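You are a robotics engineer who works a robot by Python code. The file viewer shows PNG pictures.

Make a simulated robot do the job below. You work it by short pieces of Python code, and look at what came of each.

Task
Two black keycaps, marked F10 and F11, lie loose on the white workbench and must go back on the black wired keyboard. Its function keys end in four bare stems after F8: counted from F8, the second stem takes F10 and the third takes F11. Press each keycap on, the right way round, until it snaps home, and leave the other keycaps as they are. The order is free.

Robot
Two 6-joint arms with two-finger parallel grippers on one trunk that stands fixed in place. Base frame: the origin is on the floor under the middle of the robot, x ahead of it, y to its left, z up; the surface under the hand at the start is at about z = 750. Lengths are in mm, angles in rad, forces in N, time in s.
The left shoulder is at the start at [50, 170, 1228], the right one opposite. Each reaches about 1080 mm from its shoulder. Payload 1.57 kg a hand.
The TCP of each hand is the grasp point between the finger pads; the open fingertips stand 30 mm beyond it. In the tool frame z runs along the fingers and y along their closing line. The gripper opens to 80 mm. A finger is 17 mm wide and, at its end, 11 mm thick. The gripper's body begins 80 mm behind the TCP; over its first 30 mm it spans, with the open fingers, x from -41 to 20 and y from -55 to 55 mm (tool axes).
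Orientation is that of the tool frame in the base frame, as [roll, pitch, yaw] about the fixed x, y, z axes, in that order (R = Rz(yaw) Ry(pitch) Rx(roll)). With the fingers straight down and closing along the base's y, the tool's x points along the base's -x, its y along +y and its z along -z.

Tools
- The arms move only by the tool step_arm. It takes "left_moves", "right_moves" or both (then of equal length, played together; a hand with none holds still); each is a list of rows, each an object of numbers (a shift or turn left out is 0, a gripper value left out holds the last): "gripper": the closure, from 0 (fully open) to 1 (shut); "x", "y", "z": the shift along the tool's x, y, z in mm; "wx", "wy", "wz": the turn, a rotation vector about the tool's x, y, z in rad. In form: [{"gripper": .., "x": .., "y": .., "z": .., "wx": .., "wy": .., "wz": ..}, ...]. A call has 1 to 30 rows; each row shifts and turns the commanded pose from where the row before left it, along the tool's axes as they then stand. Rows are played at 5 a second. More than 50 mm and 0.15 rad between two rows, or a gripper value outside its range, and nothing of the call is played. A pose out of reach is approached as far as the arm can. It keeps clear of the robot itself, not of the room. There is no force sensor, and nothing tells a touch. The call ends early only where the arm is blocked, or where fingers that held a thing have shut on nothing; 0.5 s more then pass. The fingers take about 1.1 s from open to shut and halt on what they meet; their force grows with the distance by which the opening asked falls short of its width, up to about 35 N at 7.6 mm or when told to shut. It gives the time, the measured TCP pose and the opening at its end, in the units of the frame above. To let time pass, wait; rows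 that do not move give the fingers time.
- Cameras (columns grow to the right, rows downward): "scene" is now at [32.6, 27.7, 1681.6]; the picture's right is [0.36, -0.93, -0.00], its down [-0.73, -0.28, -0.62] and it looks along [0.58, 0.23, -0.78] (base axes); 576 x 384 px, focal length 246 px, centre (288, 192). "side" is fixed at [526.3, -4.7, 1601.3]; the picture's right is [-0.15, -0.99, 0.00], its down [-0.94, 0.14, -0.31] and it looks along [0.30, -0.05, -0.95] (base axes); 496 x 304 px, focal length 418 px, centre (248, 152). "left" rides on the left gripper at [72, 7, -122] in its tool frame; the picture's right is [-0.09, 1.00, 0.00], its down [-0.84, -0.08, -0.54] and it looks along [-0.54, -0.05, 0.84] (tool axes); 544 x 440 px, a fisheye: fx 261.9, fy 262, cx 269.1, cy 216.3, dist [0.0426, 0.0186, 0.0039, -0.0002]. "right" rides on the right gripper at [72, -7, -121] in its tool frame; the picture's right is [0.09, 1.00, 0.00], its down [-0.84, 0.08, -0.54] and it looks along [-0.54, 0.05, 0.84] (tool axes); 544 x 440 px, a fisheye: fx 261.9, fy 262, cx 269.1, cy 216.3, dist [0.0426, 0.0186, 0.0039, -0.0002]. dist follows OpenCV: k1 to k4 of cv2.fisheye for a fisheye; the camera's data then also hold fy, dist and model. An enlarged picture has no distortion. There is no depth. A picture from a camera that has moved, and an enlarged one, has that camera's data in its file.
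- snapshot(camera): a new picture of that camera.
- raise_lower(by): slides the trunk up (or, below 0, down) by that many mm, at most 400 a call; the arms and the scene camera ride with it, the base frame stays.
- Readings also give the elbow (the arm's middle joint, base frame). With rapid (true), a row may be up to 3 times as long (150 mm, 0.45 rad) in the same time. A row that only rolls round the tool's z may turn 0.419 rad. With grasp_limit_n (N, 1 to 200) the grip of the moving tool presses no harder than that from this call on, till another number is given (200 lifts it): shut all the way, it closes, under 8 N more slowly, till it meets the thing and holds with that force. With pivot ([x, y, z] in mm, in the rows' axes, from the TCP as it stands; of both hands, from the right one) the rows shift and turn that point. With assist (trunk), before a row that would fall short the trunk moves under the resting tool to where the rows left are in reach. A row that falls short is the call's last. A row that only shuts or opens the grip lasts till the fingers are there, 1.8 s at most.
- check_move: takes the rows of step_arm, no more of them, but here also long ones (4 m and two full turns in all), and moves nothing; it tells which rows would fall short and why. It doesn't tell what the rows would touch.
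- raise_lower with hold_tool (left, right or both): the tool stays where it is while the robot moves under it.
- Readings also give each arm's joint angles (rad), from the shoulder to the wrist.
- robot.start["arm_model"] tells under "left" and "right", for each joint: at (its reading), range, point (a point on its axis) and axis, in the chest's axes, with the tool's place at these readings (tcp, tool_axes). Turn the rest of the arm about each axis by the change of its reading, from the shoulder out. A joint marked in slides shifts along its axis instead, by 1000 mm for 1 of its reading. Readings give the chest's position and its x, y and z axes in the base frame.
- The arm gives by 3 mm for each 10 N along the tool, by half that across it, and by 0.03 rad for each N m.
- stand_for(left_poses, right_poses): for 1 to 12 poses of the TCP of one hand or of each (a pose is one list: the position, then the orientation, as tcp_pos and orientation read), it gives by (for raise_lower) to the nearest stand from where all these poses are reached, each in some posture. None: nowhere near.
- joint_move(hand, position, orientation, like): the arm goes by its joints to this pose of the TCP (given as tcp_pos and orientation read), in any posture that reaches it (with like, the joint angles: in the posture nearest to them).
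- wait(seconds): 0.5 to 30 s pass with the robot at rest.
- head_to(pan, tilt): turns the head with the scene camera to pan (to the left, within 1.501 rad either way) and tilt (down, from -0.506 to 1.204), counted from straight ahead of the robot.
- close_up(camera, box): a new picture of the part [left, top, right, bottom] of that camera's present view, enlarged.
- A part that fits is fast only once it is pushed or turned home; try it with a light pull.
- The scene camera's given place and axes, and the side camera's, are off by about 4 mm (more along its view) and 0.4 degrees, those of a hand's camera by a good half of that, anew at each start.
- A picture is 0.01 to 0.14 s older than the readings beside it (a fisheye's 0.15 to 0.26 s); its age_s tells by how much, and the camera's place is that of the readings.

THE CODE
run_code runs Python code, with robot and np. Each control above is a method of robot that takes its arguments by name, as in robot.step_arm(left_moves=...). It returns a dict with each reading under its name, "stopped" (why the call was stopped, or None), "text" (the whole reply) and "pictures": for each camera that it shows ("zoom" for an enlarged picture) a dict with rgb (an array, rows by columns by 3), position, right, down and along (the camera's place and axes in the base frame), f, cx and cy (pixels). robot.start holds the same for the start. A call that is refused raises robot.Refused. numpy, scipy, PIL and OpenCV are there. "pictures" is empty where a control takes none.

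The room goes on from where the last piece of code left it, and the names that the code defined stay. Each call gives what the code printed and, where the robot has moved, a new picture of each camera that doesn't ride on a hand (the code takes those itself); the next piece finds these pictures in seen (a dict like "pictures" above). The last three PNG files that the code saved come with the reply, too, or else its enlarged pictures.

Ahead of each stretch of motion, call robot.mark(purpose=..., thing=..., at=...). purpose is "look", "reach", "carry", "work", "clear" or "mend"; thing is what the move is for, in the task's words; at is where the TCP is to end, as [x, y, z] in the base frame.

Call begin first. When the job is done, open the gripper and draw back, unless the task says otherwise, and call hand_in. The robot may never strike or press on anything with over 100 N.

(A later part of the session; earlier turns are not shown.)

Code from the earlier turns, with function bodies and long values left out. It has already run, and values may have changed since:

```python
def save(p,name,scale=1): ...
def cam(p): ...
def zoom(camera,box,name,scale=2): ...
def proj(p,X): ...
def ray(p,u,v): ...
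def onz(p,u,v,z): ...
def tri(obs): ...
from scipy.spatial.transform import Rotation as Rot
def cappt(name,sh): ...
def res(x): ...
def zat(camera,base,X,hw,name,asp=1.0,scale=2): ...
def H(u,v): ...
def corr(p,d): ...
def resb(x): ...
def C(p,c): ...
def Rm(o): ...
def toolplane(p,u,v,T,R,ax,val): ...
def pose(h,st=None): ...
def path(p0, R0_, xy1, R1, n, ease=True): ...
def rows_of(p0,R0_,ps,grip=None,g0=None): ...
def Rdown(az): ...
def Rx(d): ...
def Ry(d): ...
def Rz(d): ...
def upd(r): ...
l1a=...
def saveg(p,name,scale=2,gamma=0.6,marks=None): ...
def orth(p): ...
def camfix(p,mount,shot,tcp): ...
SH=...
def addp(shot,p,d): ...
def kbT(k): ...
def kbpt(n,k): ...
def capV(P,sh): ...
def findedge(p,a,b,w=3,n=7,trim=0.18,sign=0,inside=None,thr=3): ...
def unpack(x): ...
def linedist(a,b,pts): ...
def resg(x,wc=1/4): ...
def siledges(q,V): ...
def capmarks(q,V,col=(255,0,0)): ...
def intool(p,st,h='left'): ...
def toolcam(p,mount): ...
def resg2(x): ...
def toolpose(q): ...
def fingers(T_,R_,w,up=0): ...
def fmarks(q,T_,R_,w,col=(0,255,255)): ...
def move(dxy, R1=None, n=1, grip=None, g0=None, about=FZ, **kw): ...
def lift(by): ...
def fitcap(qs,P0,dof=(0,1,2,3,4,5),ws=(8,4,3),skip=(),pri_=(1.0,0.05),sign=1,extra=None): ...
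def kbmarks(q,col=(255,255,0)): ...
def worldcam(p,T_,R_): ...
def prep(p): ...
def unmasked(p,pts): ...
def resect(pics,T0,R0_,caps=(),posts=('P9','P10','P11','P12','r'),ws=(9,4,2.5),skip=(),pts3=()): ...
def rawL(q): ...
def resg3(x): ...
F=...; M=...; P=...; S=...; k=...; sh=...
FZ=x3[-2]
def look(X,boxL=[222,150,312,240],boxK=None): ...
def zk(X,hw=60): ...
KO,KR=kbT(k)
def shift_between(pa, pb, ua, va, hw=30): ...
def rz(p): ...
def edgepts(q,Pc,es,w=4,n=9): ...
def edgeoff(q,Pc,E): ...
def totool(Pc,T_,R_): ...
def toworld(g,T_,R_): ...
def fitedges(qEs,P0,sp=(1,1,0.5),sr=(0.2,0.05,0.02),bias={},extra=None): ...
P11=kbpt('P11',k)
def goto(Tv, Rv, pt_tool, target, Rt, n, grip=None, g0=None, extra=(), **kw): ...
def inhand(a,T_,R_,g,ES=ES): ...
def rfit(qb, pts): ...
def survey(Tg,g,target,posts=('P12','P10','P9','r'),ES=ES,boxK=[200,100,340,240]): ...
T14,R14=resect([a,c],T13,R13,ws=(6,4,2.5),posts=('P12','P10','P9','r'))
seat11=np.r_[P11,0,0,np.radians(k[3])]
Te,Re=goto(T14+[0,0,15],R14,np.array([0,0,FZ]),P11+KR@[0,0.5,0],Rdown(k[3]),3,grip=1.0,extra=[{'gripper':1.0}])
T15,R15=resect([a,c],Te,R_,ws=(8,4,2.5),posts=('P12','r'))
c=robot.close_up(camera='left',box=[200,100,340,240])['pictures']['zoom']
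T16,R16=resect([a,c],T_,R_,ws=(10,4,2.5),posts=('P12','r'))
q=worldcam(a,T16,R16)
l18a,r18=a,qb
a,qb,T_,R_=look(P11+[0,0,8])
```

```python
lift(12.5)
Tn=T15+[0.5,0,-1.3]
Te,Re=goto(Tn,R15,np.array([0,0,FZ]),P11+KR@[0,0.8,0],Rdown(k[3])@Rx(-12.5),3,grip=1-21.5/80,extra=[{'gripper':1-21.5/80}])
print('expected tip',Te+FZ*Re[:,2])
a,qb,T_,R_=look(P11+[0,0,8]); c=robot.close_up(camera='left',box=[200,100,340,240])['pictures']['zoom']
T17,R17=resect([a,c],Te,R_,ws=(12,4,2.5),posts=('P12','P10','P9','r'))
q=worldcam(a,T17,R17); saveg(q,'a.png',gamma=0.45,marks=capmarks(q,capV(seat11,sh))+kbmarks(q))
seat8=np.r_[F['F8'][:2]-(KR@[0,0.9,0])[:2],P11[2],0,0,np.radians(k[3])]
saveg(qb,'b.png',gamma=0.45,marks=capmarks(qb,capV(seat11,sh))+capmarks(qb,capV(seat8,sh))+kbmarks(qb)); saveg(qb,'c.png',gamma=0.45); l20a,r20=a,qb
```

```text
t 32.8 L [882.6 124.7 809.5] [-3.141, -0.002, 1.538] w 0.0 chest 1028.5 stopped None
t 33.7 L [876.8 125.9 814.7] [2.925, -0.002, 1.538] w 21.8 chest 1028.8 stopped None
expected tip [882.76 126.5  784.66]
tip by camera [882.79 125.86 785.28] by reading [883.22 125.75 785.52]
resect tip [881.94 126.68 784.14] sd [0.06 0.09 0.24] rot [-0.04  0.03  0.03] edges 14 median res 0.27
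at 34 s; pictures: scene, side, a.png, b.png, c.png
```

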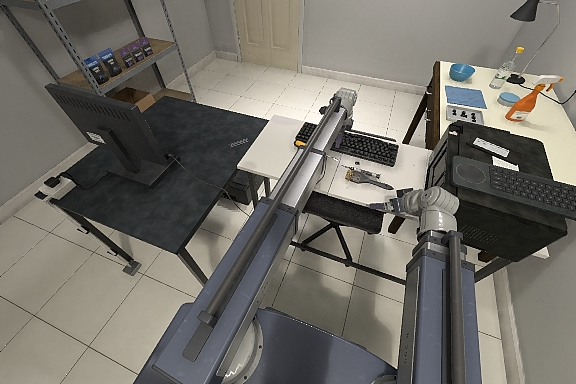

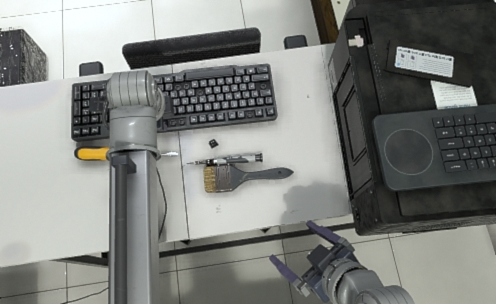

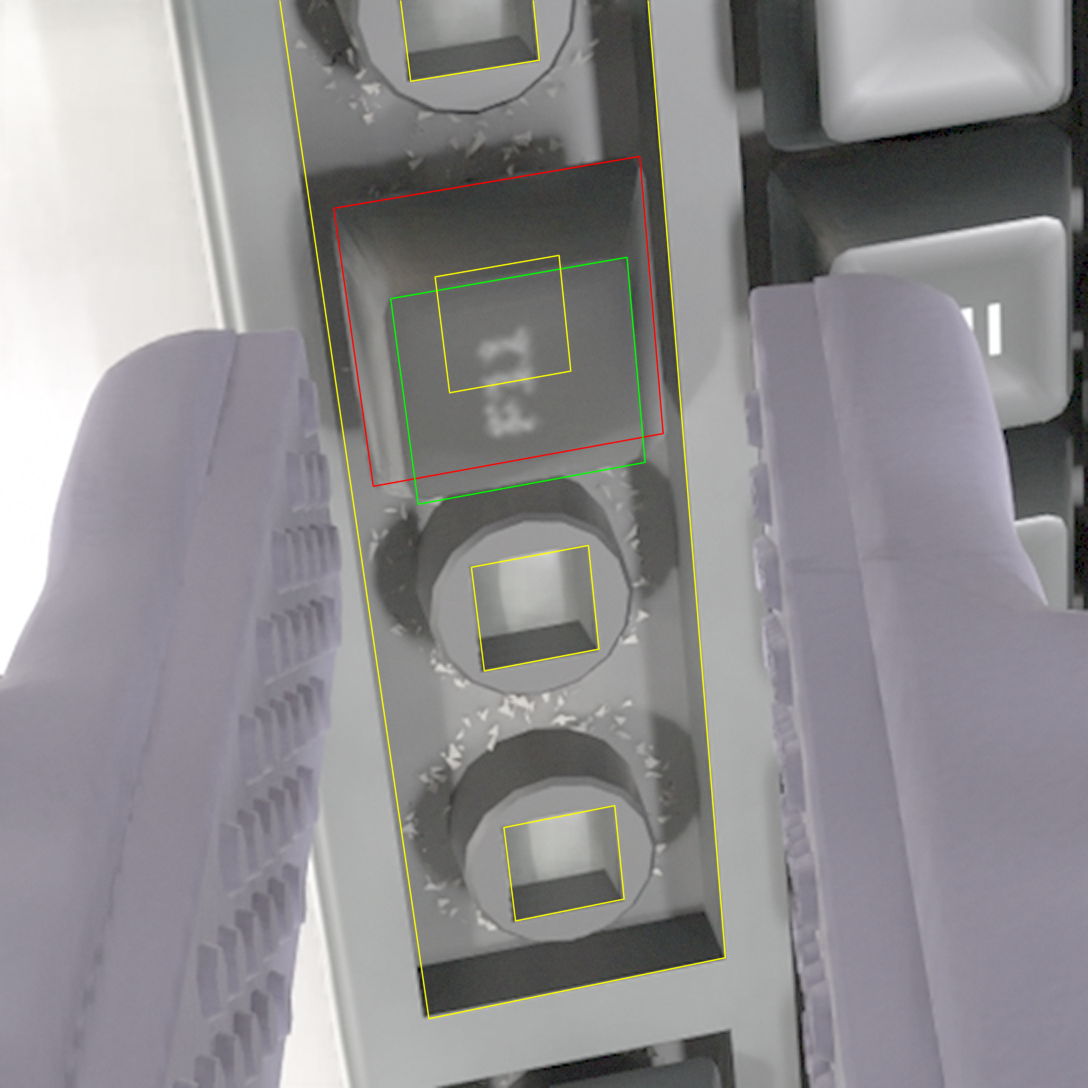

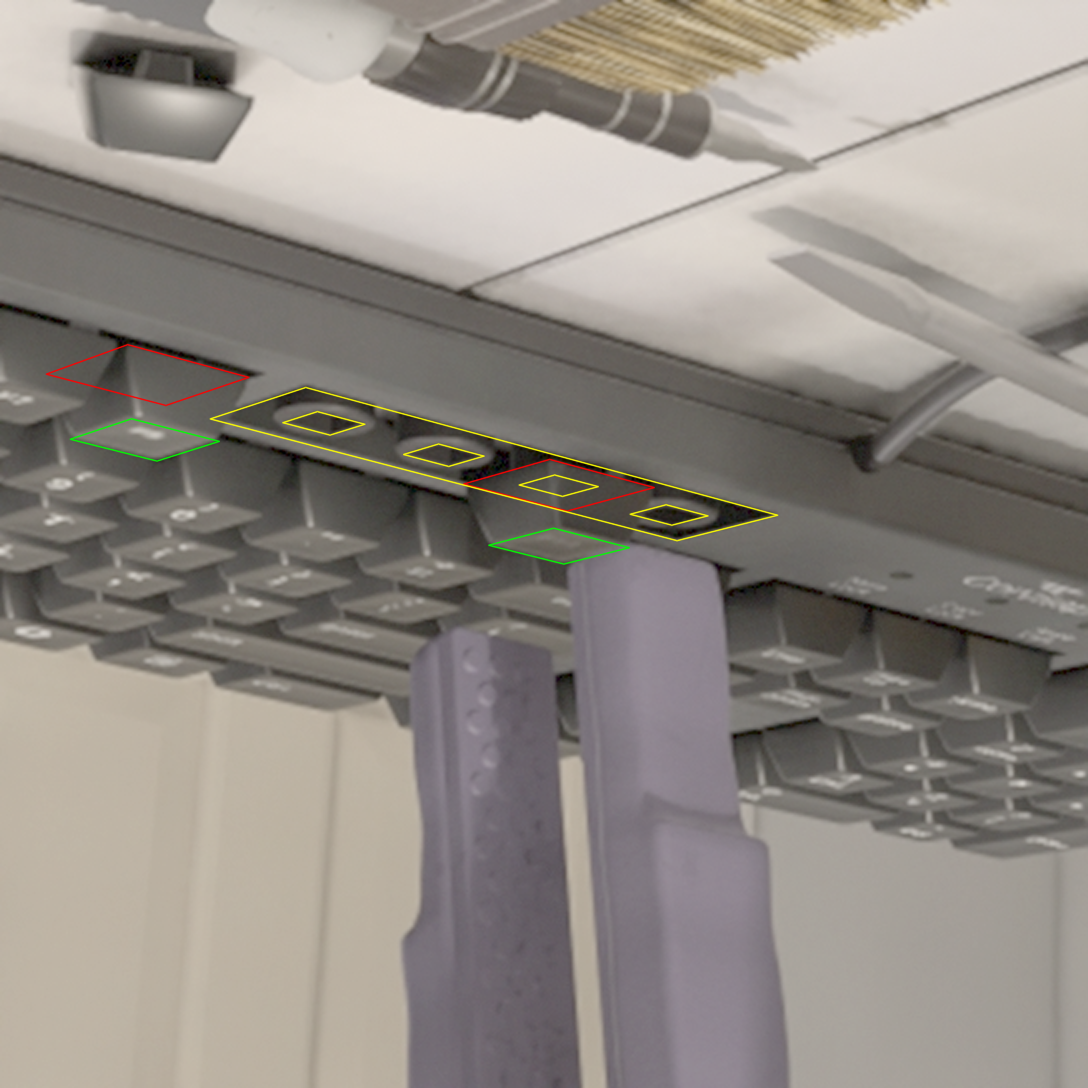

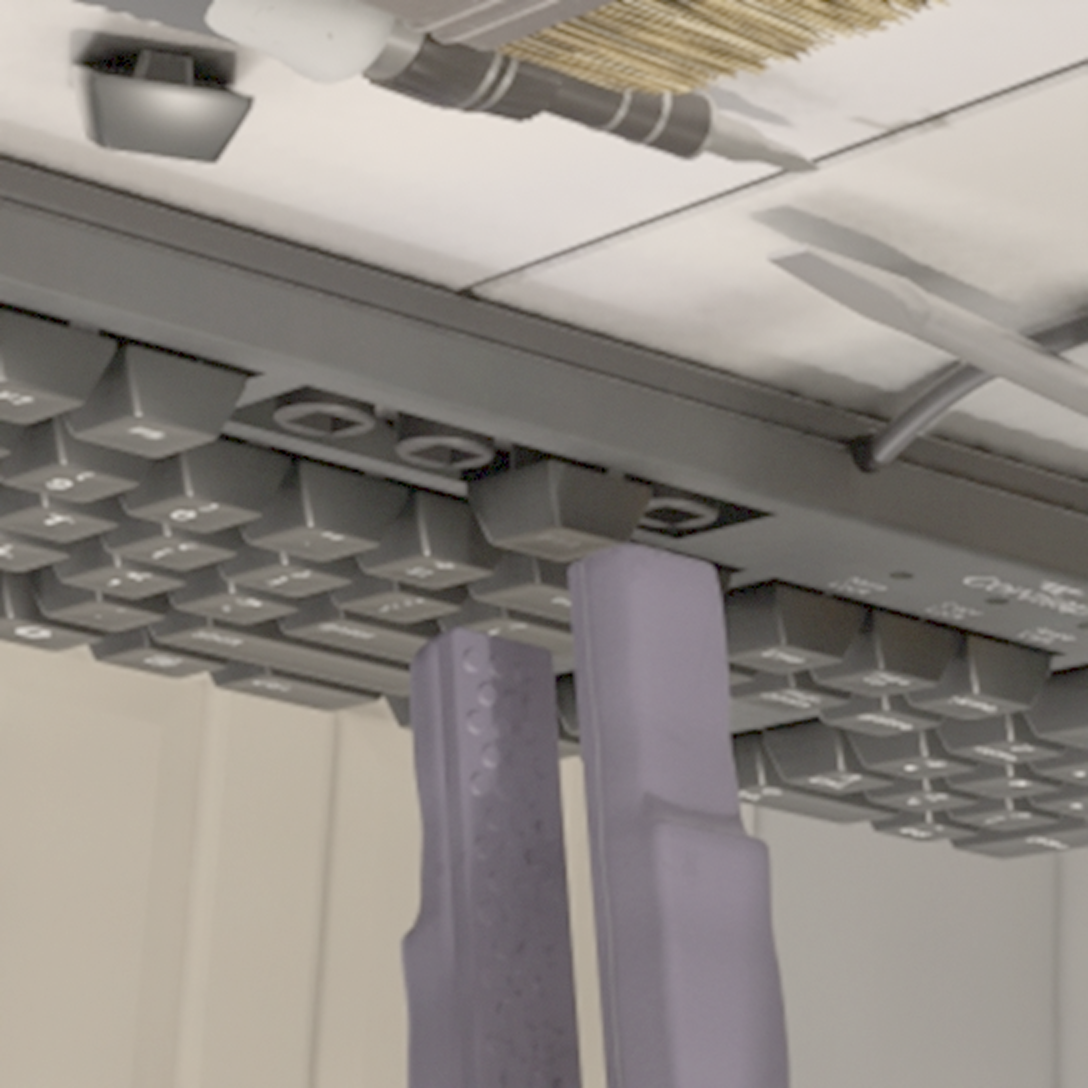

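```python
robot.mark(purpose='work',thing='F11 keycap',at=(P11+[-0.8,0,5]-FZ*R17[:,2]).tolist())
lift(-13.4)
upd(robot.step_arm(left_moves=[{'gripper':1-13.3/80},{},{}]))
a1,qb1,T_,R_=look(P11+[0,0,8]); c=robot.close_up(camera='left',box=[200,100,340,240])['pictures']['zoom']
T18,R18=resect([a1,c],T17+[0.5,0,-13.2],R_,ws=(12,4,2.5),posts=('P12','P10','P9','r'))
lift(0.9); upd(robot.wait(seconds=0.5))
a2,qb2,T_,R_=look(P11+[0,0,8]); c=robot.close_up(camera='left',box=[200,100,340,240])['pictures']['zoom']
T19,R19=resect([a2,c],T18,R18,ws=(8,4,2.5),posts=('P12','P10','P9','r'))
print('legend',shift_between(a1,a2,272,248,hw=24)[0]-(272,248),'post',shift_between(a1,a2,283,380,hw=30)[0]-(283,380))
q=worldcam(a1,T18,R18); saveg(q,'a.png',gamma=0.45,marks=capmarks(q,capV(seat11,sh))+kbmarks(q))
q=worldcam(a2,T19,R19); saveg(q,'b.png',gamma=0.45,marks=capmarks(q,capV(seat11,sh))+kbmarks(q)); saveg(qb2,'c.png',gamma=0.45)
```

```text
t 34.7 L [875.9 126.  800.9] [2.925, -0.002, 1.538] w 21.8 chest 1016.6 stopped None
t 35.6 L [875.7 125.9 800.9] [2.928, -0.003, 1.537] w 13.4 chest 1016.6 stopped None
tip by camera [882.38 126.21 772.45] by reading [882.03 125.77 771.7 ]
resect tip [881.78 126.82 771.29] sd [0.04 0.1  0.2 ] rot [-0.01  0.    0.01] edges 14 median res 0.14
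t 36.2 L [876.1 125.9 802.9] [2.928, -0.003, 1.537] w 13.4 chest 1017.7 stopped None
t 36.7 L [876.1 125.9 802.9] [2.927, -0.003, 1.54] w 13.4 chest 1017.7 stopped None
tip by camera [882.55 126.42 772.54] by reading [882.46 125.79 773.71]
resect tip [881.82 126.82 772.17] sd [0.04 0.1  0.2 ] rot [-0.01  0.   -0.  ] edges 14 median res 0.13
legend [-0.27  0.14] post [-1.67 -3.7 ]
at 37 s; pictures: scene, side, a.png, b.png, c.png
```

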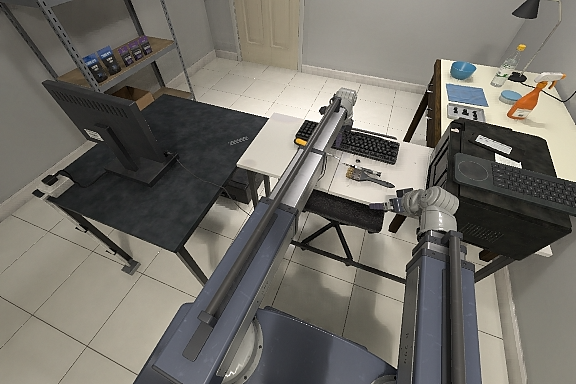

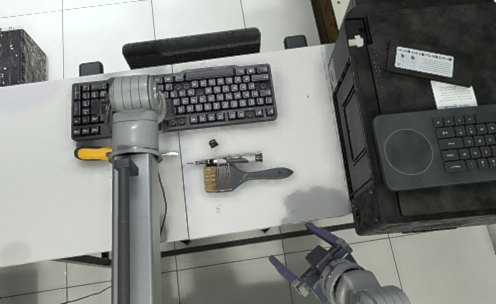

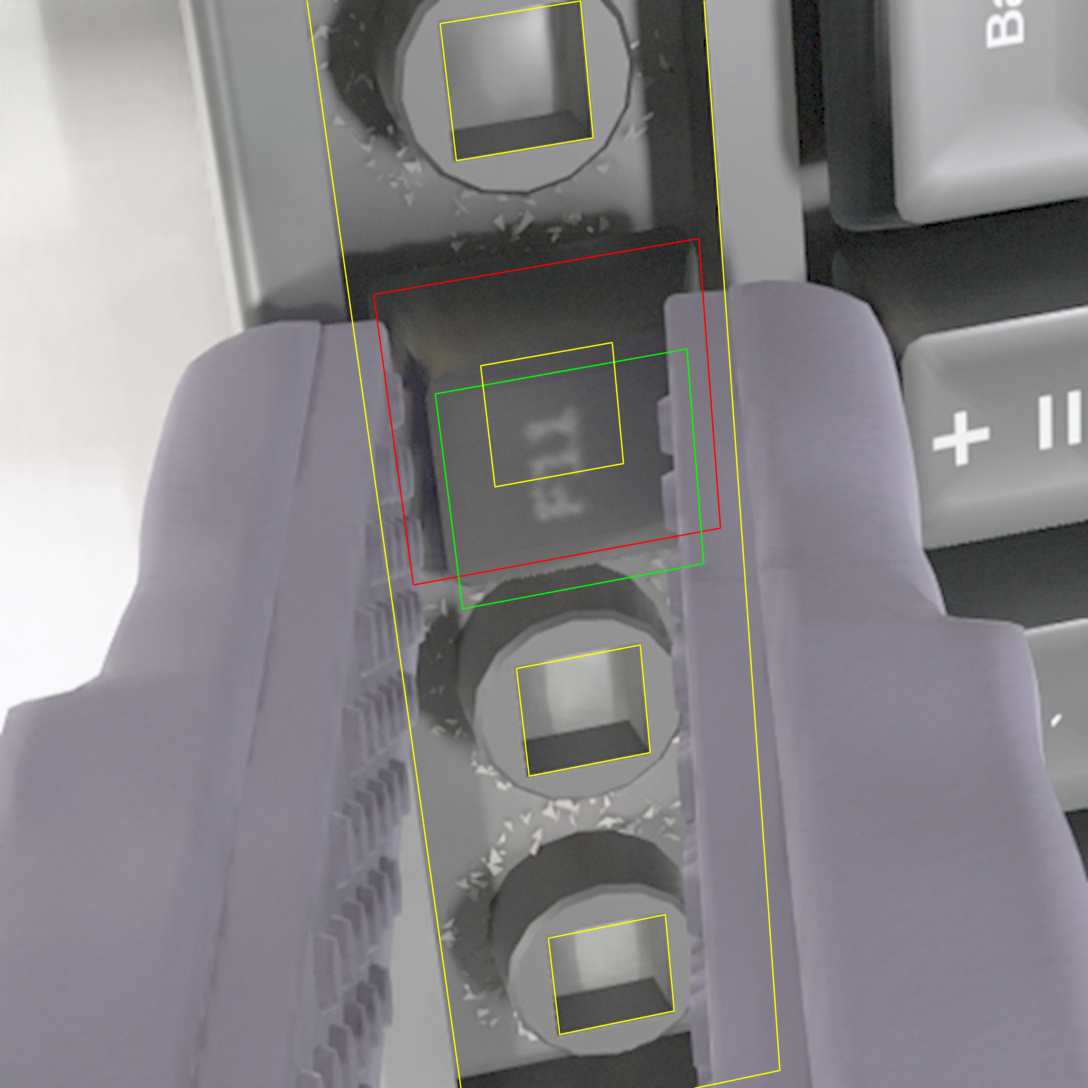

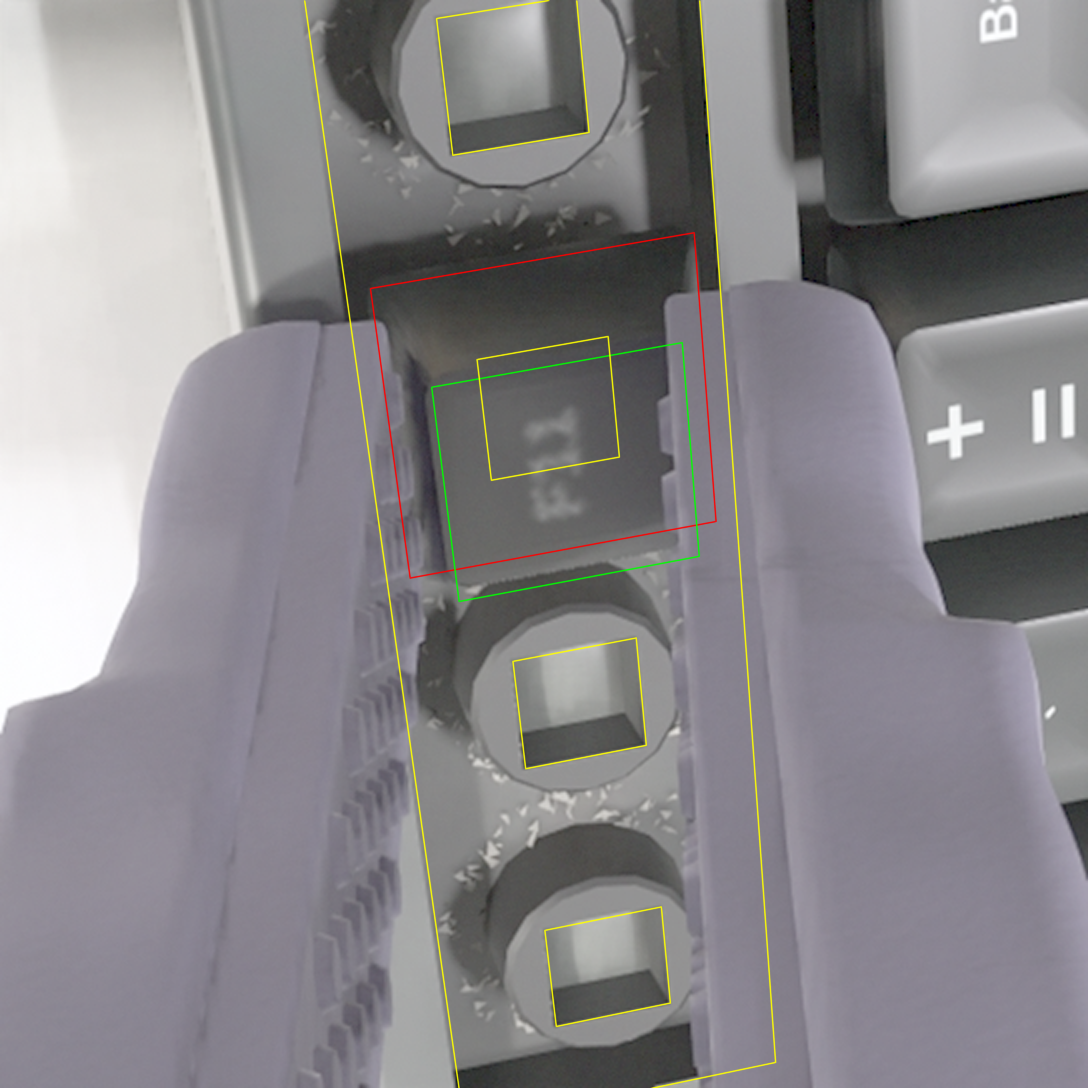

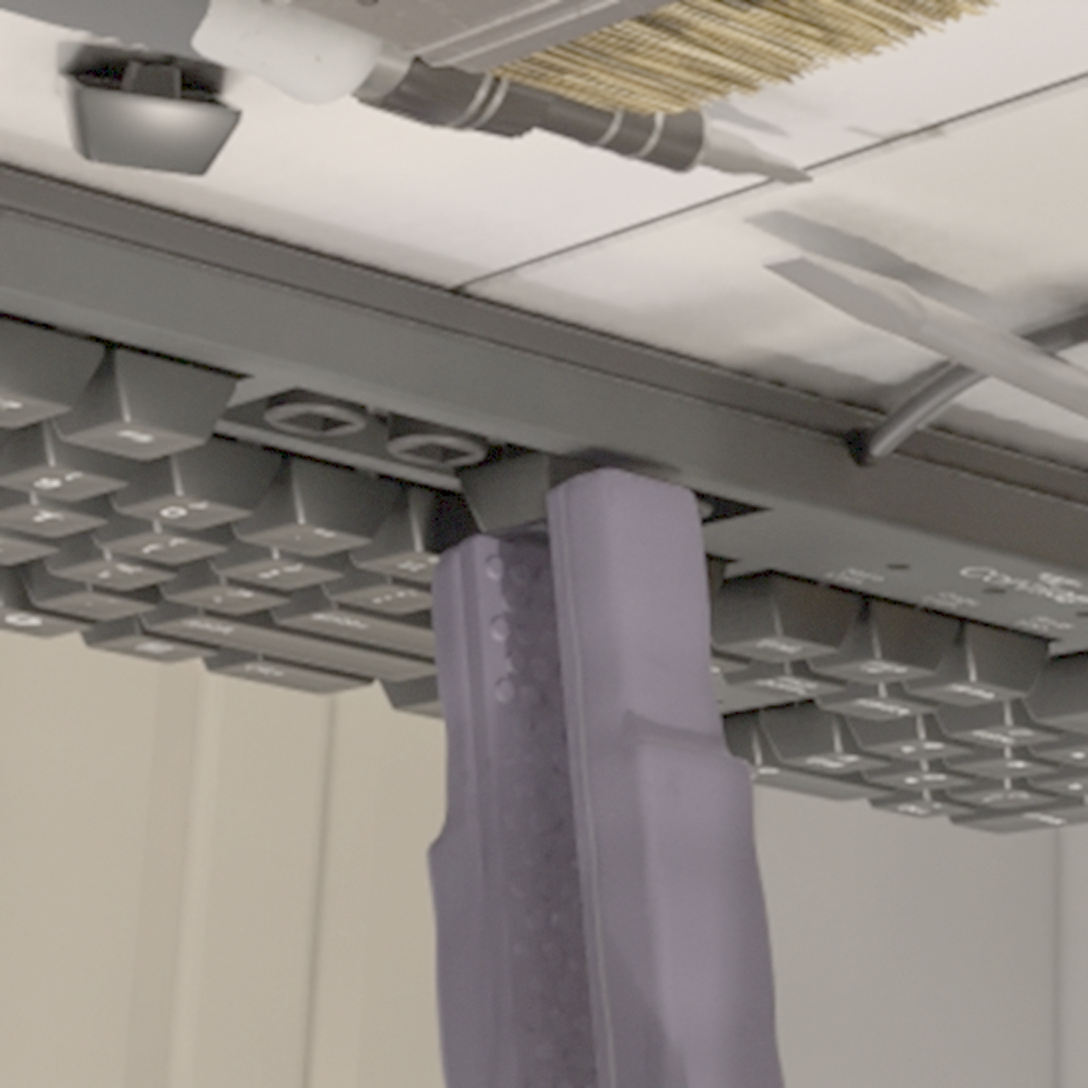

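```python
FE=FZ+1.3
RC=Rm(P['F10'][3:]); B=np.array([[0,1,0],[1,0,0],[0,0,-1.]]).T
RG=RC@B@Rx(-7)
tipE=P['F10'][:3]+RC@[-0.2,-4.9,8.8*np.sin(np.radians(7))-0.7]
TG=tipE-FE*RG[:,2]
print('TCP',TG,'lowest',[f[:,2].min() for f in fingers(TG,RG,21.5,up=-1.3)])
robot.mark(purpose='clear',thing='F11 keycap',at=(T19+[0,0,18]).tolist())
lift(18)
a,qb,T_,R_=look(P11+[0,0,8]); saveg(qb,'a.png',gamma=0.45)
Tn=T19+[0,0,18]
ps=path(Tn,R19,TG,RG,11)
print([round(min(f[:,2].min() for f in fingers(p_,R_,21.5,up=-1.3)),1) for p_,R_ in ps])
print(robot.check_move(left_moves=rows_of(Tn,R19,ps))['text'], max(np.linalg.norm([r['wx'],r['wy'],r['wz']]) for r in rows_of(Tn,R19,ps)))
q=camfix(l1a,M['l'],S['L1'],SH['L1'][1]); saveg(l1a,'b.png',marks=[(proj(q,f),(0,255,255),True) for f in fingers(TG,RG,21.5,up=-1.3)])
```

```text
TCP [832.11  34.13 782.5 ] lowest [np.float64(748.4343137353824), np.float64(752.0329465195197)]
t 37.8 L [876.3 125.4 820.6] [2.927, -0.003, 1.54] w 13.0 chest 1035.2 stopped None
tip by camera [882.82 125.29 791.94] by reading [882.66 125.29 791.41]
[np.float64(783.6), np.float64(783.1), np.float64(782.9), np.float64(783.4), np.float64(784.7), np.float64(786.9), np.float64(789.7), np.float64(793.0), np.float64(796.4), np.float64(799.6), np.float64(802.0)]
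every row is in reach 0.14166759659214911
at 38 s; pictures: scene, side, a.png, b.png
```

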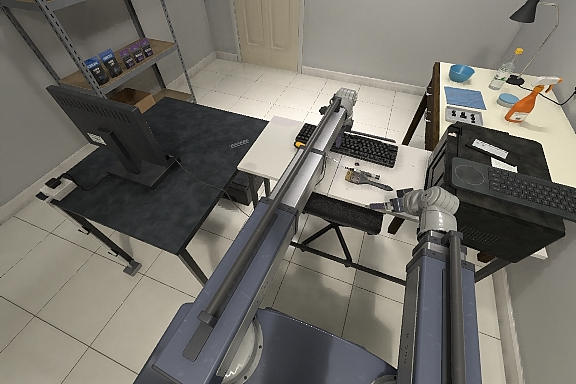

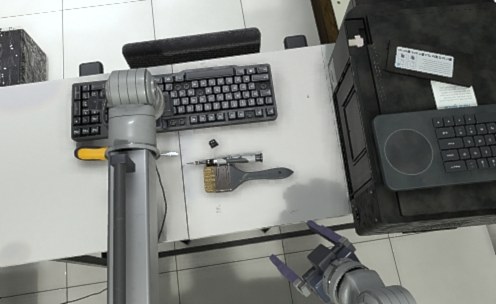

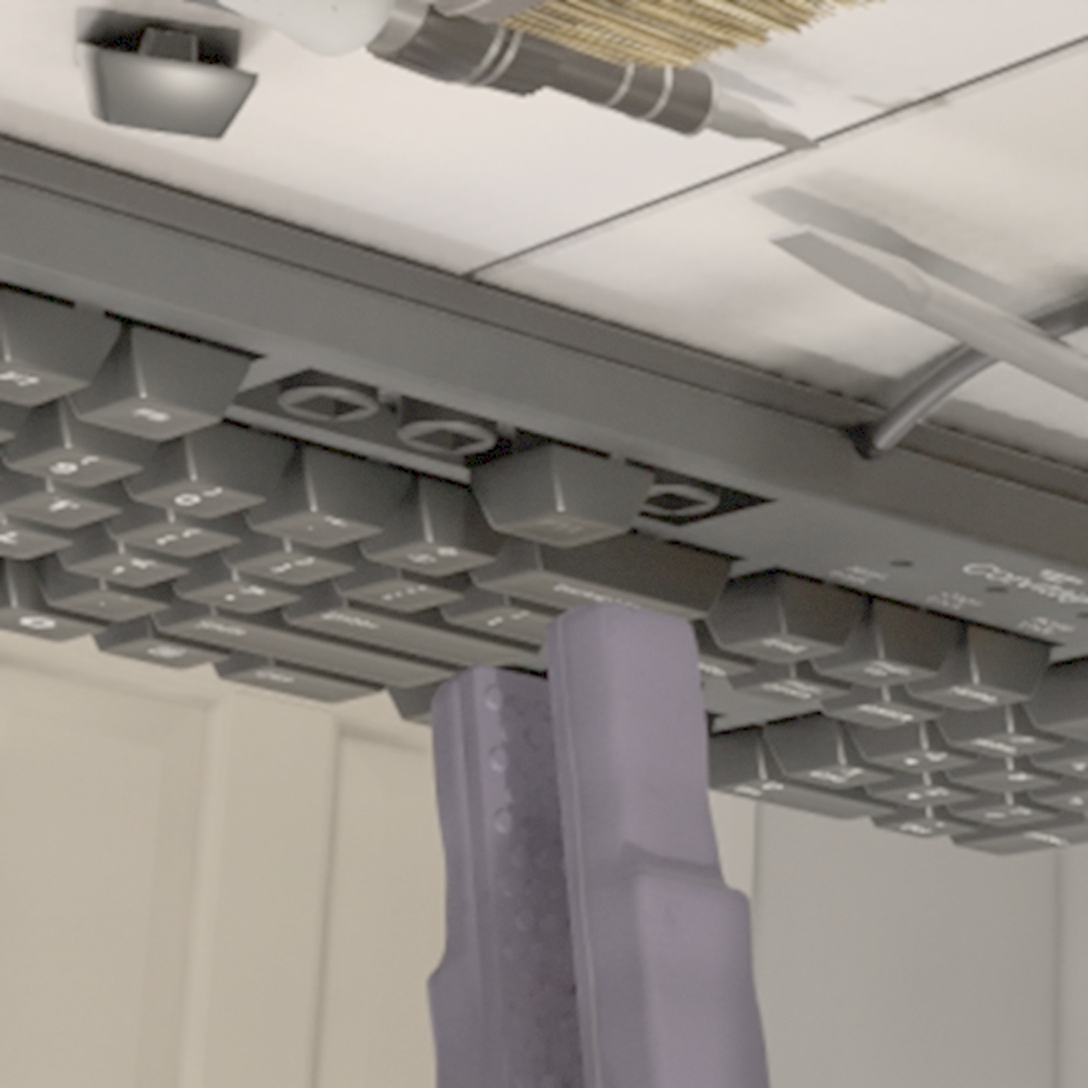

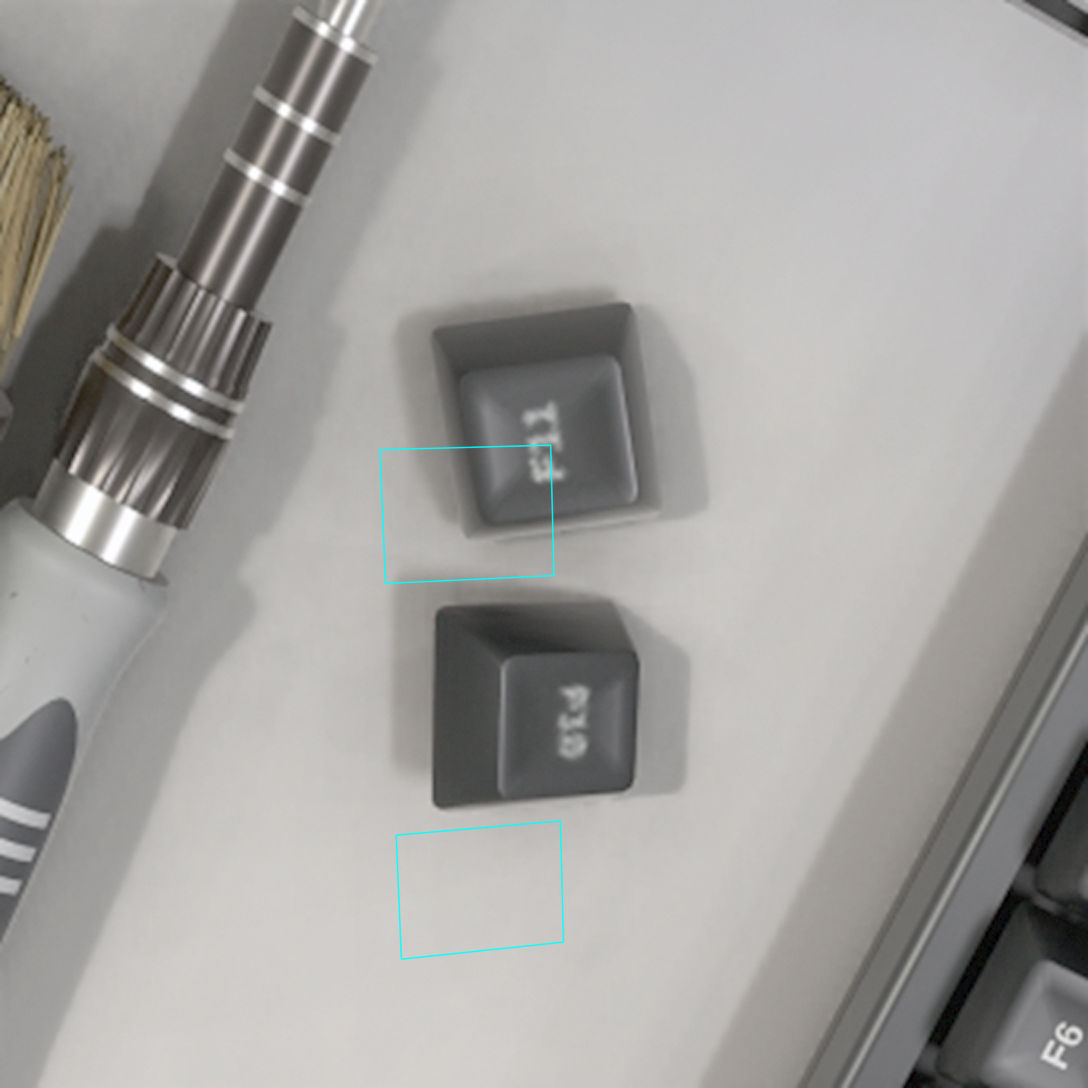

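```python
robot.mark(purpose='reach',thing='F10 keycap',at=TG.tolist())
Te,Re=goto(Tn+[0.3,0,0],R19,np.zeros(3),TG,RG,11,grip=1-22/80)
dz=TG[2]+12-Te[2]; print(dz)
lift(dz); Te=Te+[0,0,dz]
a,qb,T_,R_=look(P['F10'][:3]+[0,0,12],boxL=[212,130,312,230]); c=zk(KO+KR@[-10,0,0],hw=75)
T20,R20=resect([a,c],(T_+Te)/2,R_,caps=[P['F10']],ws=(12,5,2.5),posts=('P12','P10','P9','r'))
print('tip in F10 frame',RC.T@(T20+FE*R20[:,2]-P['F10'][:3]),'to go',tipE-(T20+FE*R20[:,2]),'rot err',np.degrees(Rot.from_matrix(RG.T@R20).as_rotvec()))
for nm,q in(('a.png',worldcam(a,T20,R20)),('b.png',qb),('c.png',worldcam(c,T20,R20))):
    saveg(q,nm,marks=capmarks(q,capV(P['F10'],sh))+fmarks(q,T20,R20,22)+kbmarks(q))
l21a,l21c,r21=a,c,qb
```

```text
t 40.3 L [832.   33.  835.7] [3.015, 0.427, 0.384] w 22.0 chest 1035.2 stopped None
-41.60247328206776
t 41.5 L [831.8  32.5 794.4] [3.017, 0.427, 0.382] w 22.0 chest 993.3 stopped None
tip by camera [822.48  25.5  767.23] by reading [821.79  24.48 767.42]
resect tip [822.65  26.12 767.27] sd [0.08 0.05 0.12] rot [-0.02 -0.09  0.28] edges 9 median res 0.41
tip in F10 frame [ 0.07 -9.19 11.27] to go [ -0.72   0.   -11.69] rot err [-0.35  0.35 -0.15]
at 42 s; pictures: scene, side, a.png, b.png, c.png
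```

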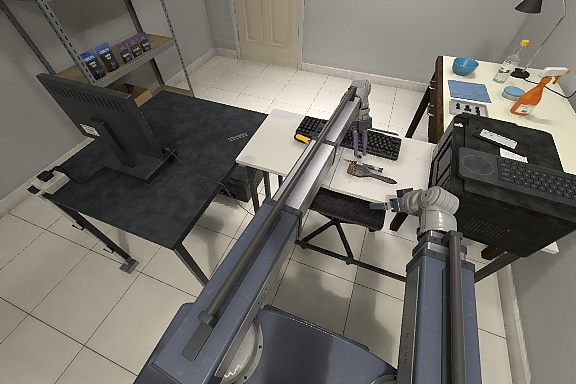

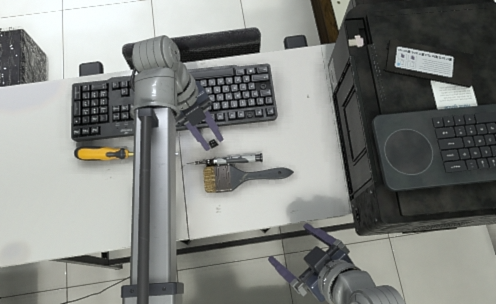

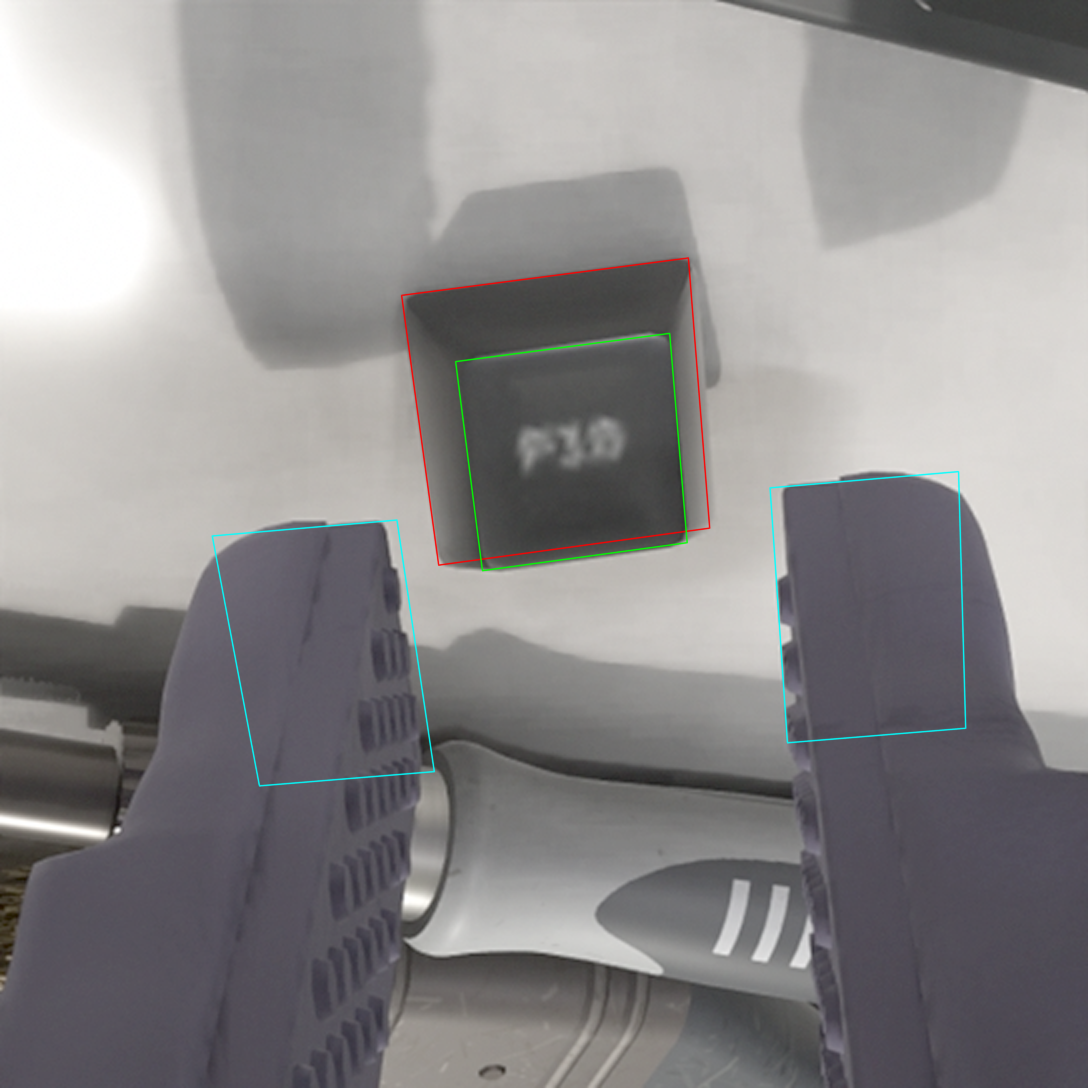

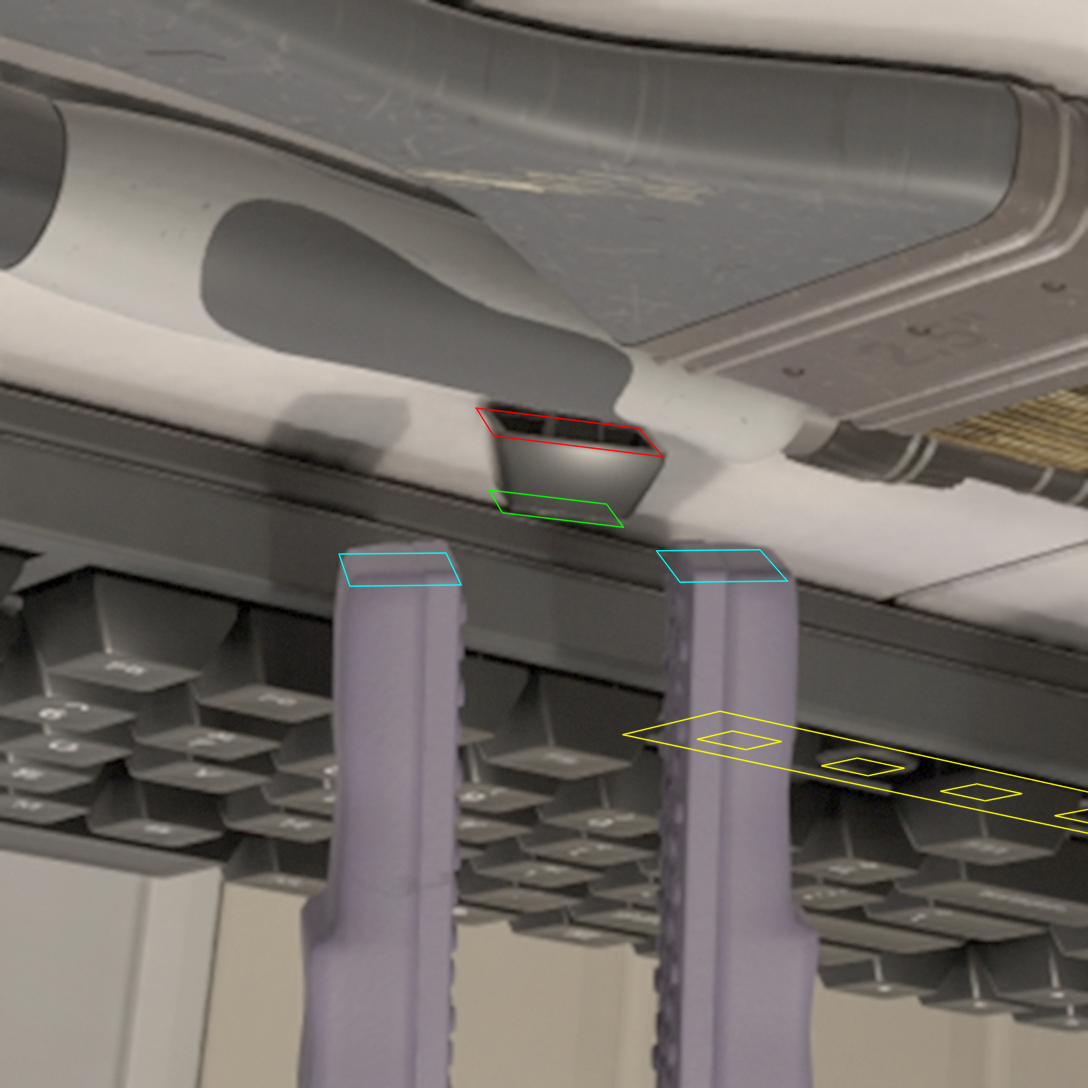

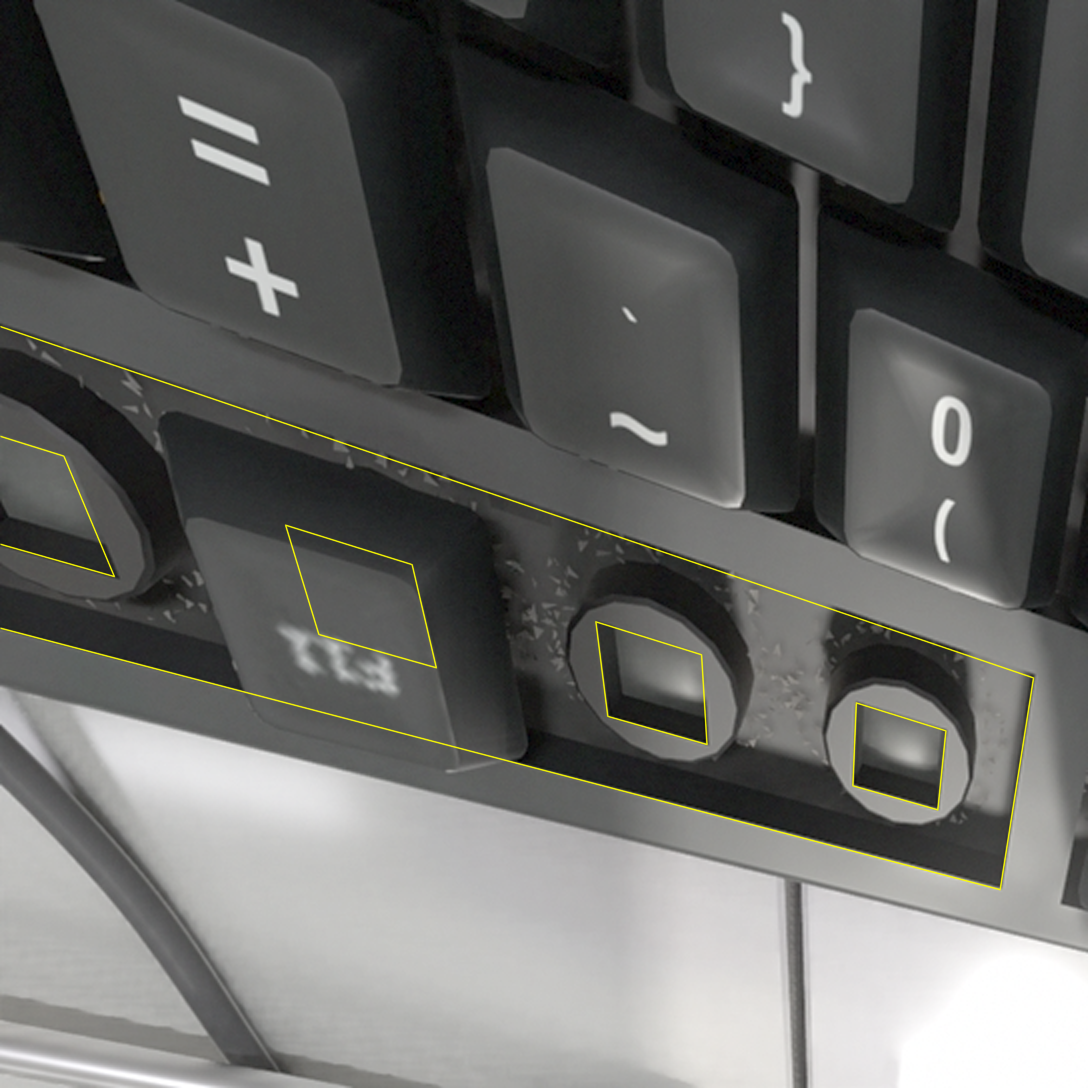

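```python
Te,Re=goto(T20,R20,np.array([0,0,FE]),tipE,R20,1)
lift(-11.4); upd(robot.wait(seconds=0.5)); Te=Te+[0,0,-11.6]
a,qb,T_,R_=look(P['F10'][:3]+[0,0,12]); c=zk(KO+KR@[-20,0,0],hw=60)
T21,R21=resect([a,c],Te,R20,caps=[P['F10']],ws=(10,5,2.5),posts=('P10','P9','r'))
print('tip in F10 frame',RC.T@(T21+FE*R21[:,2]-P['F10'][:3]),'to go',tipE-(T21+FE*R21[:,2]),[f[:,2].min() for f in fingers(T21,R21,22,up=-1.3)])
for nm,q in(('a.png',worldcam(a,T21,R21)),('b.png',qb)):
    saveg(q,nm,marks=capmarks(q,capV(P['F10'],sh))+fmarks(q,T21,R21,22)+kbmarks(q))
def crop(p,name,box,scale=5,gamma=0.5):
    saveg({'rgb':np.ascontiguousarray(p['rgb'][box[1]:box[3],box[0]:box[2]])},name,scale=scale,gamma=gamma)
crop(qb,'c.png',(160,160,410,320),scale=4)
l22a,r22=a,qb
```

```text
t 42.1 L [830.9  33.1 795.7] [3.016, 0.43, 0.376] w 22.0 chest 993.2 stopped None
t 43.1 L [831.2  33.6 782.4] [3.014, 0.43, 0.376] w 22.0 chest 981.6 stopped None
t 43.6 L [831.2  33.6 782.4] [3.014, 0.43, 0.376] w 22.0 chest 981.6 stopped None
tip by camera [821.35  23.07 756.09] by reading [821.11  25.53 755.47]
resect tip [821.37  25.66 755.52] sd [0.07 0.04 0.09] rot [-0.03  0.01 -0.42] edges 8 median res 0.53
tip in F10 frame [ 0.02 -5.51  0.03] to go [0.57 0.46 0.05] [np.float64(748.2906861406456), np.float64(752.0994770622339)]
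at 44 s; pictures: scene, side, a.png, b.png, c.png
```

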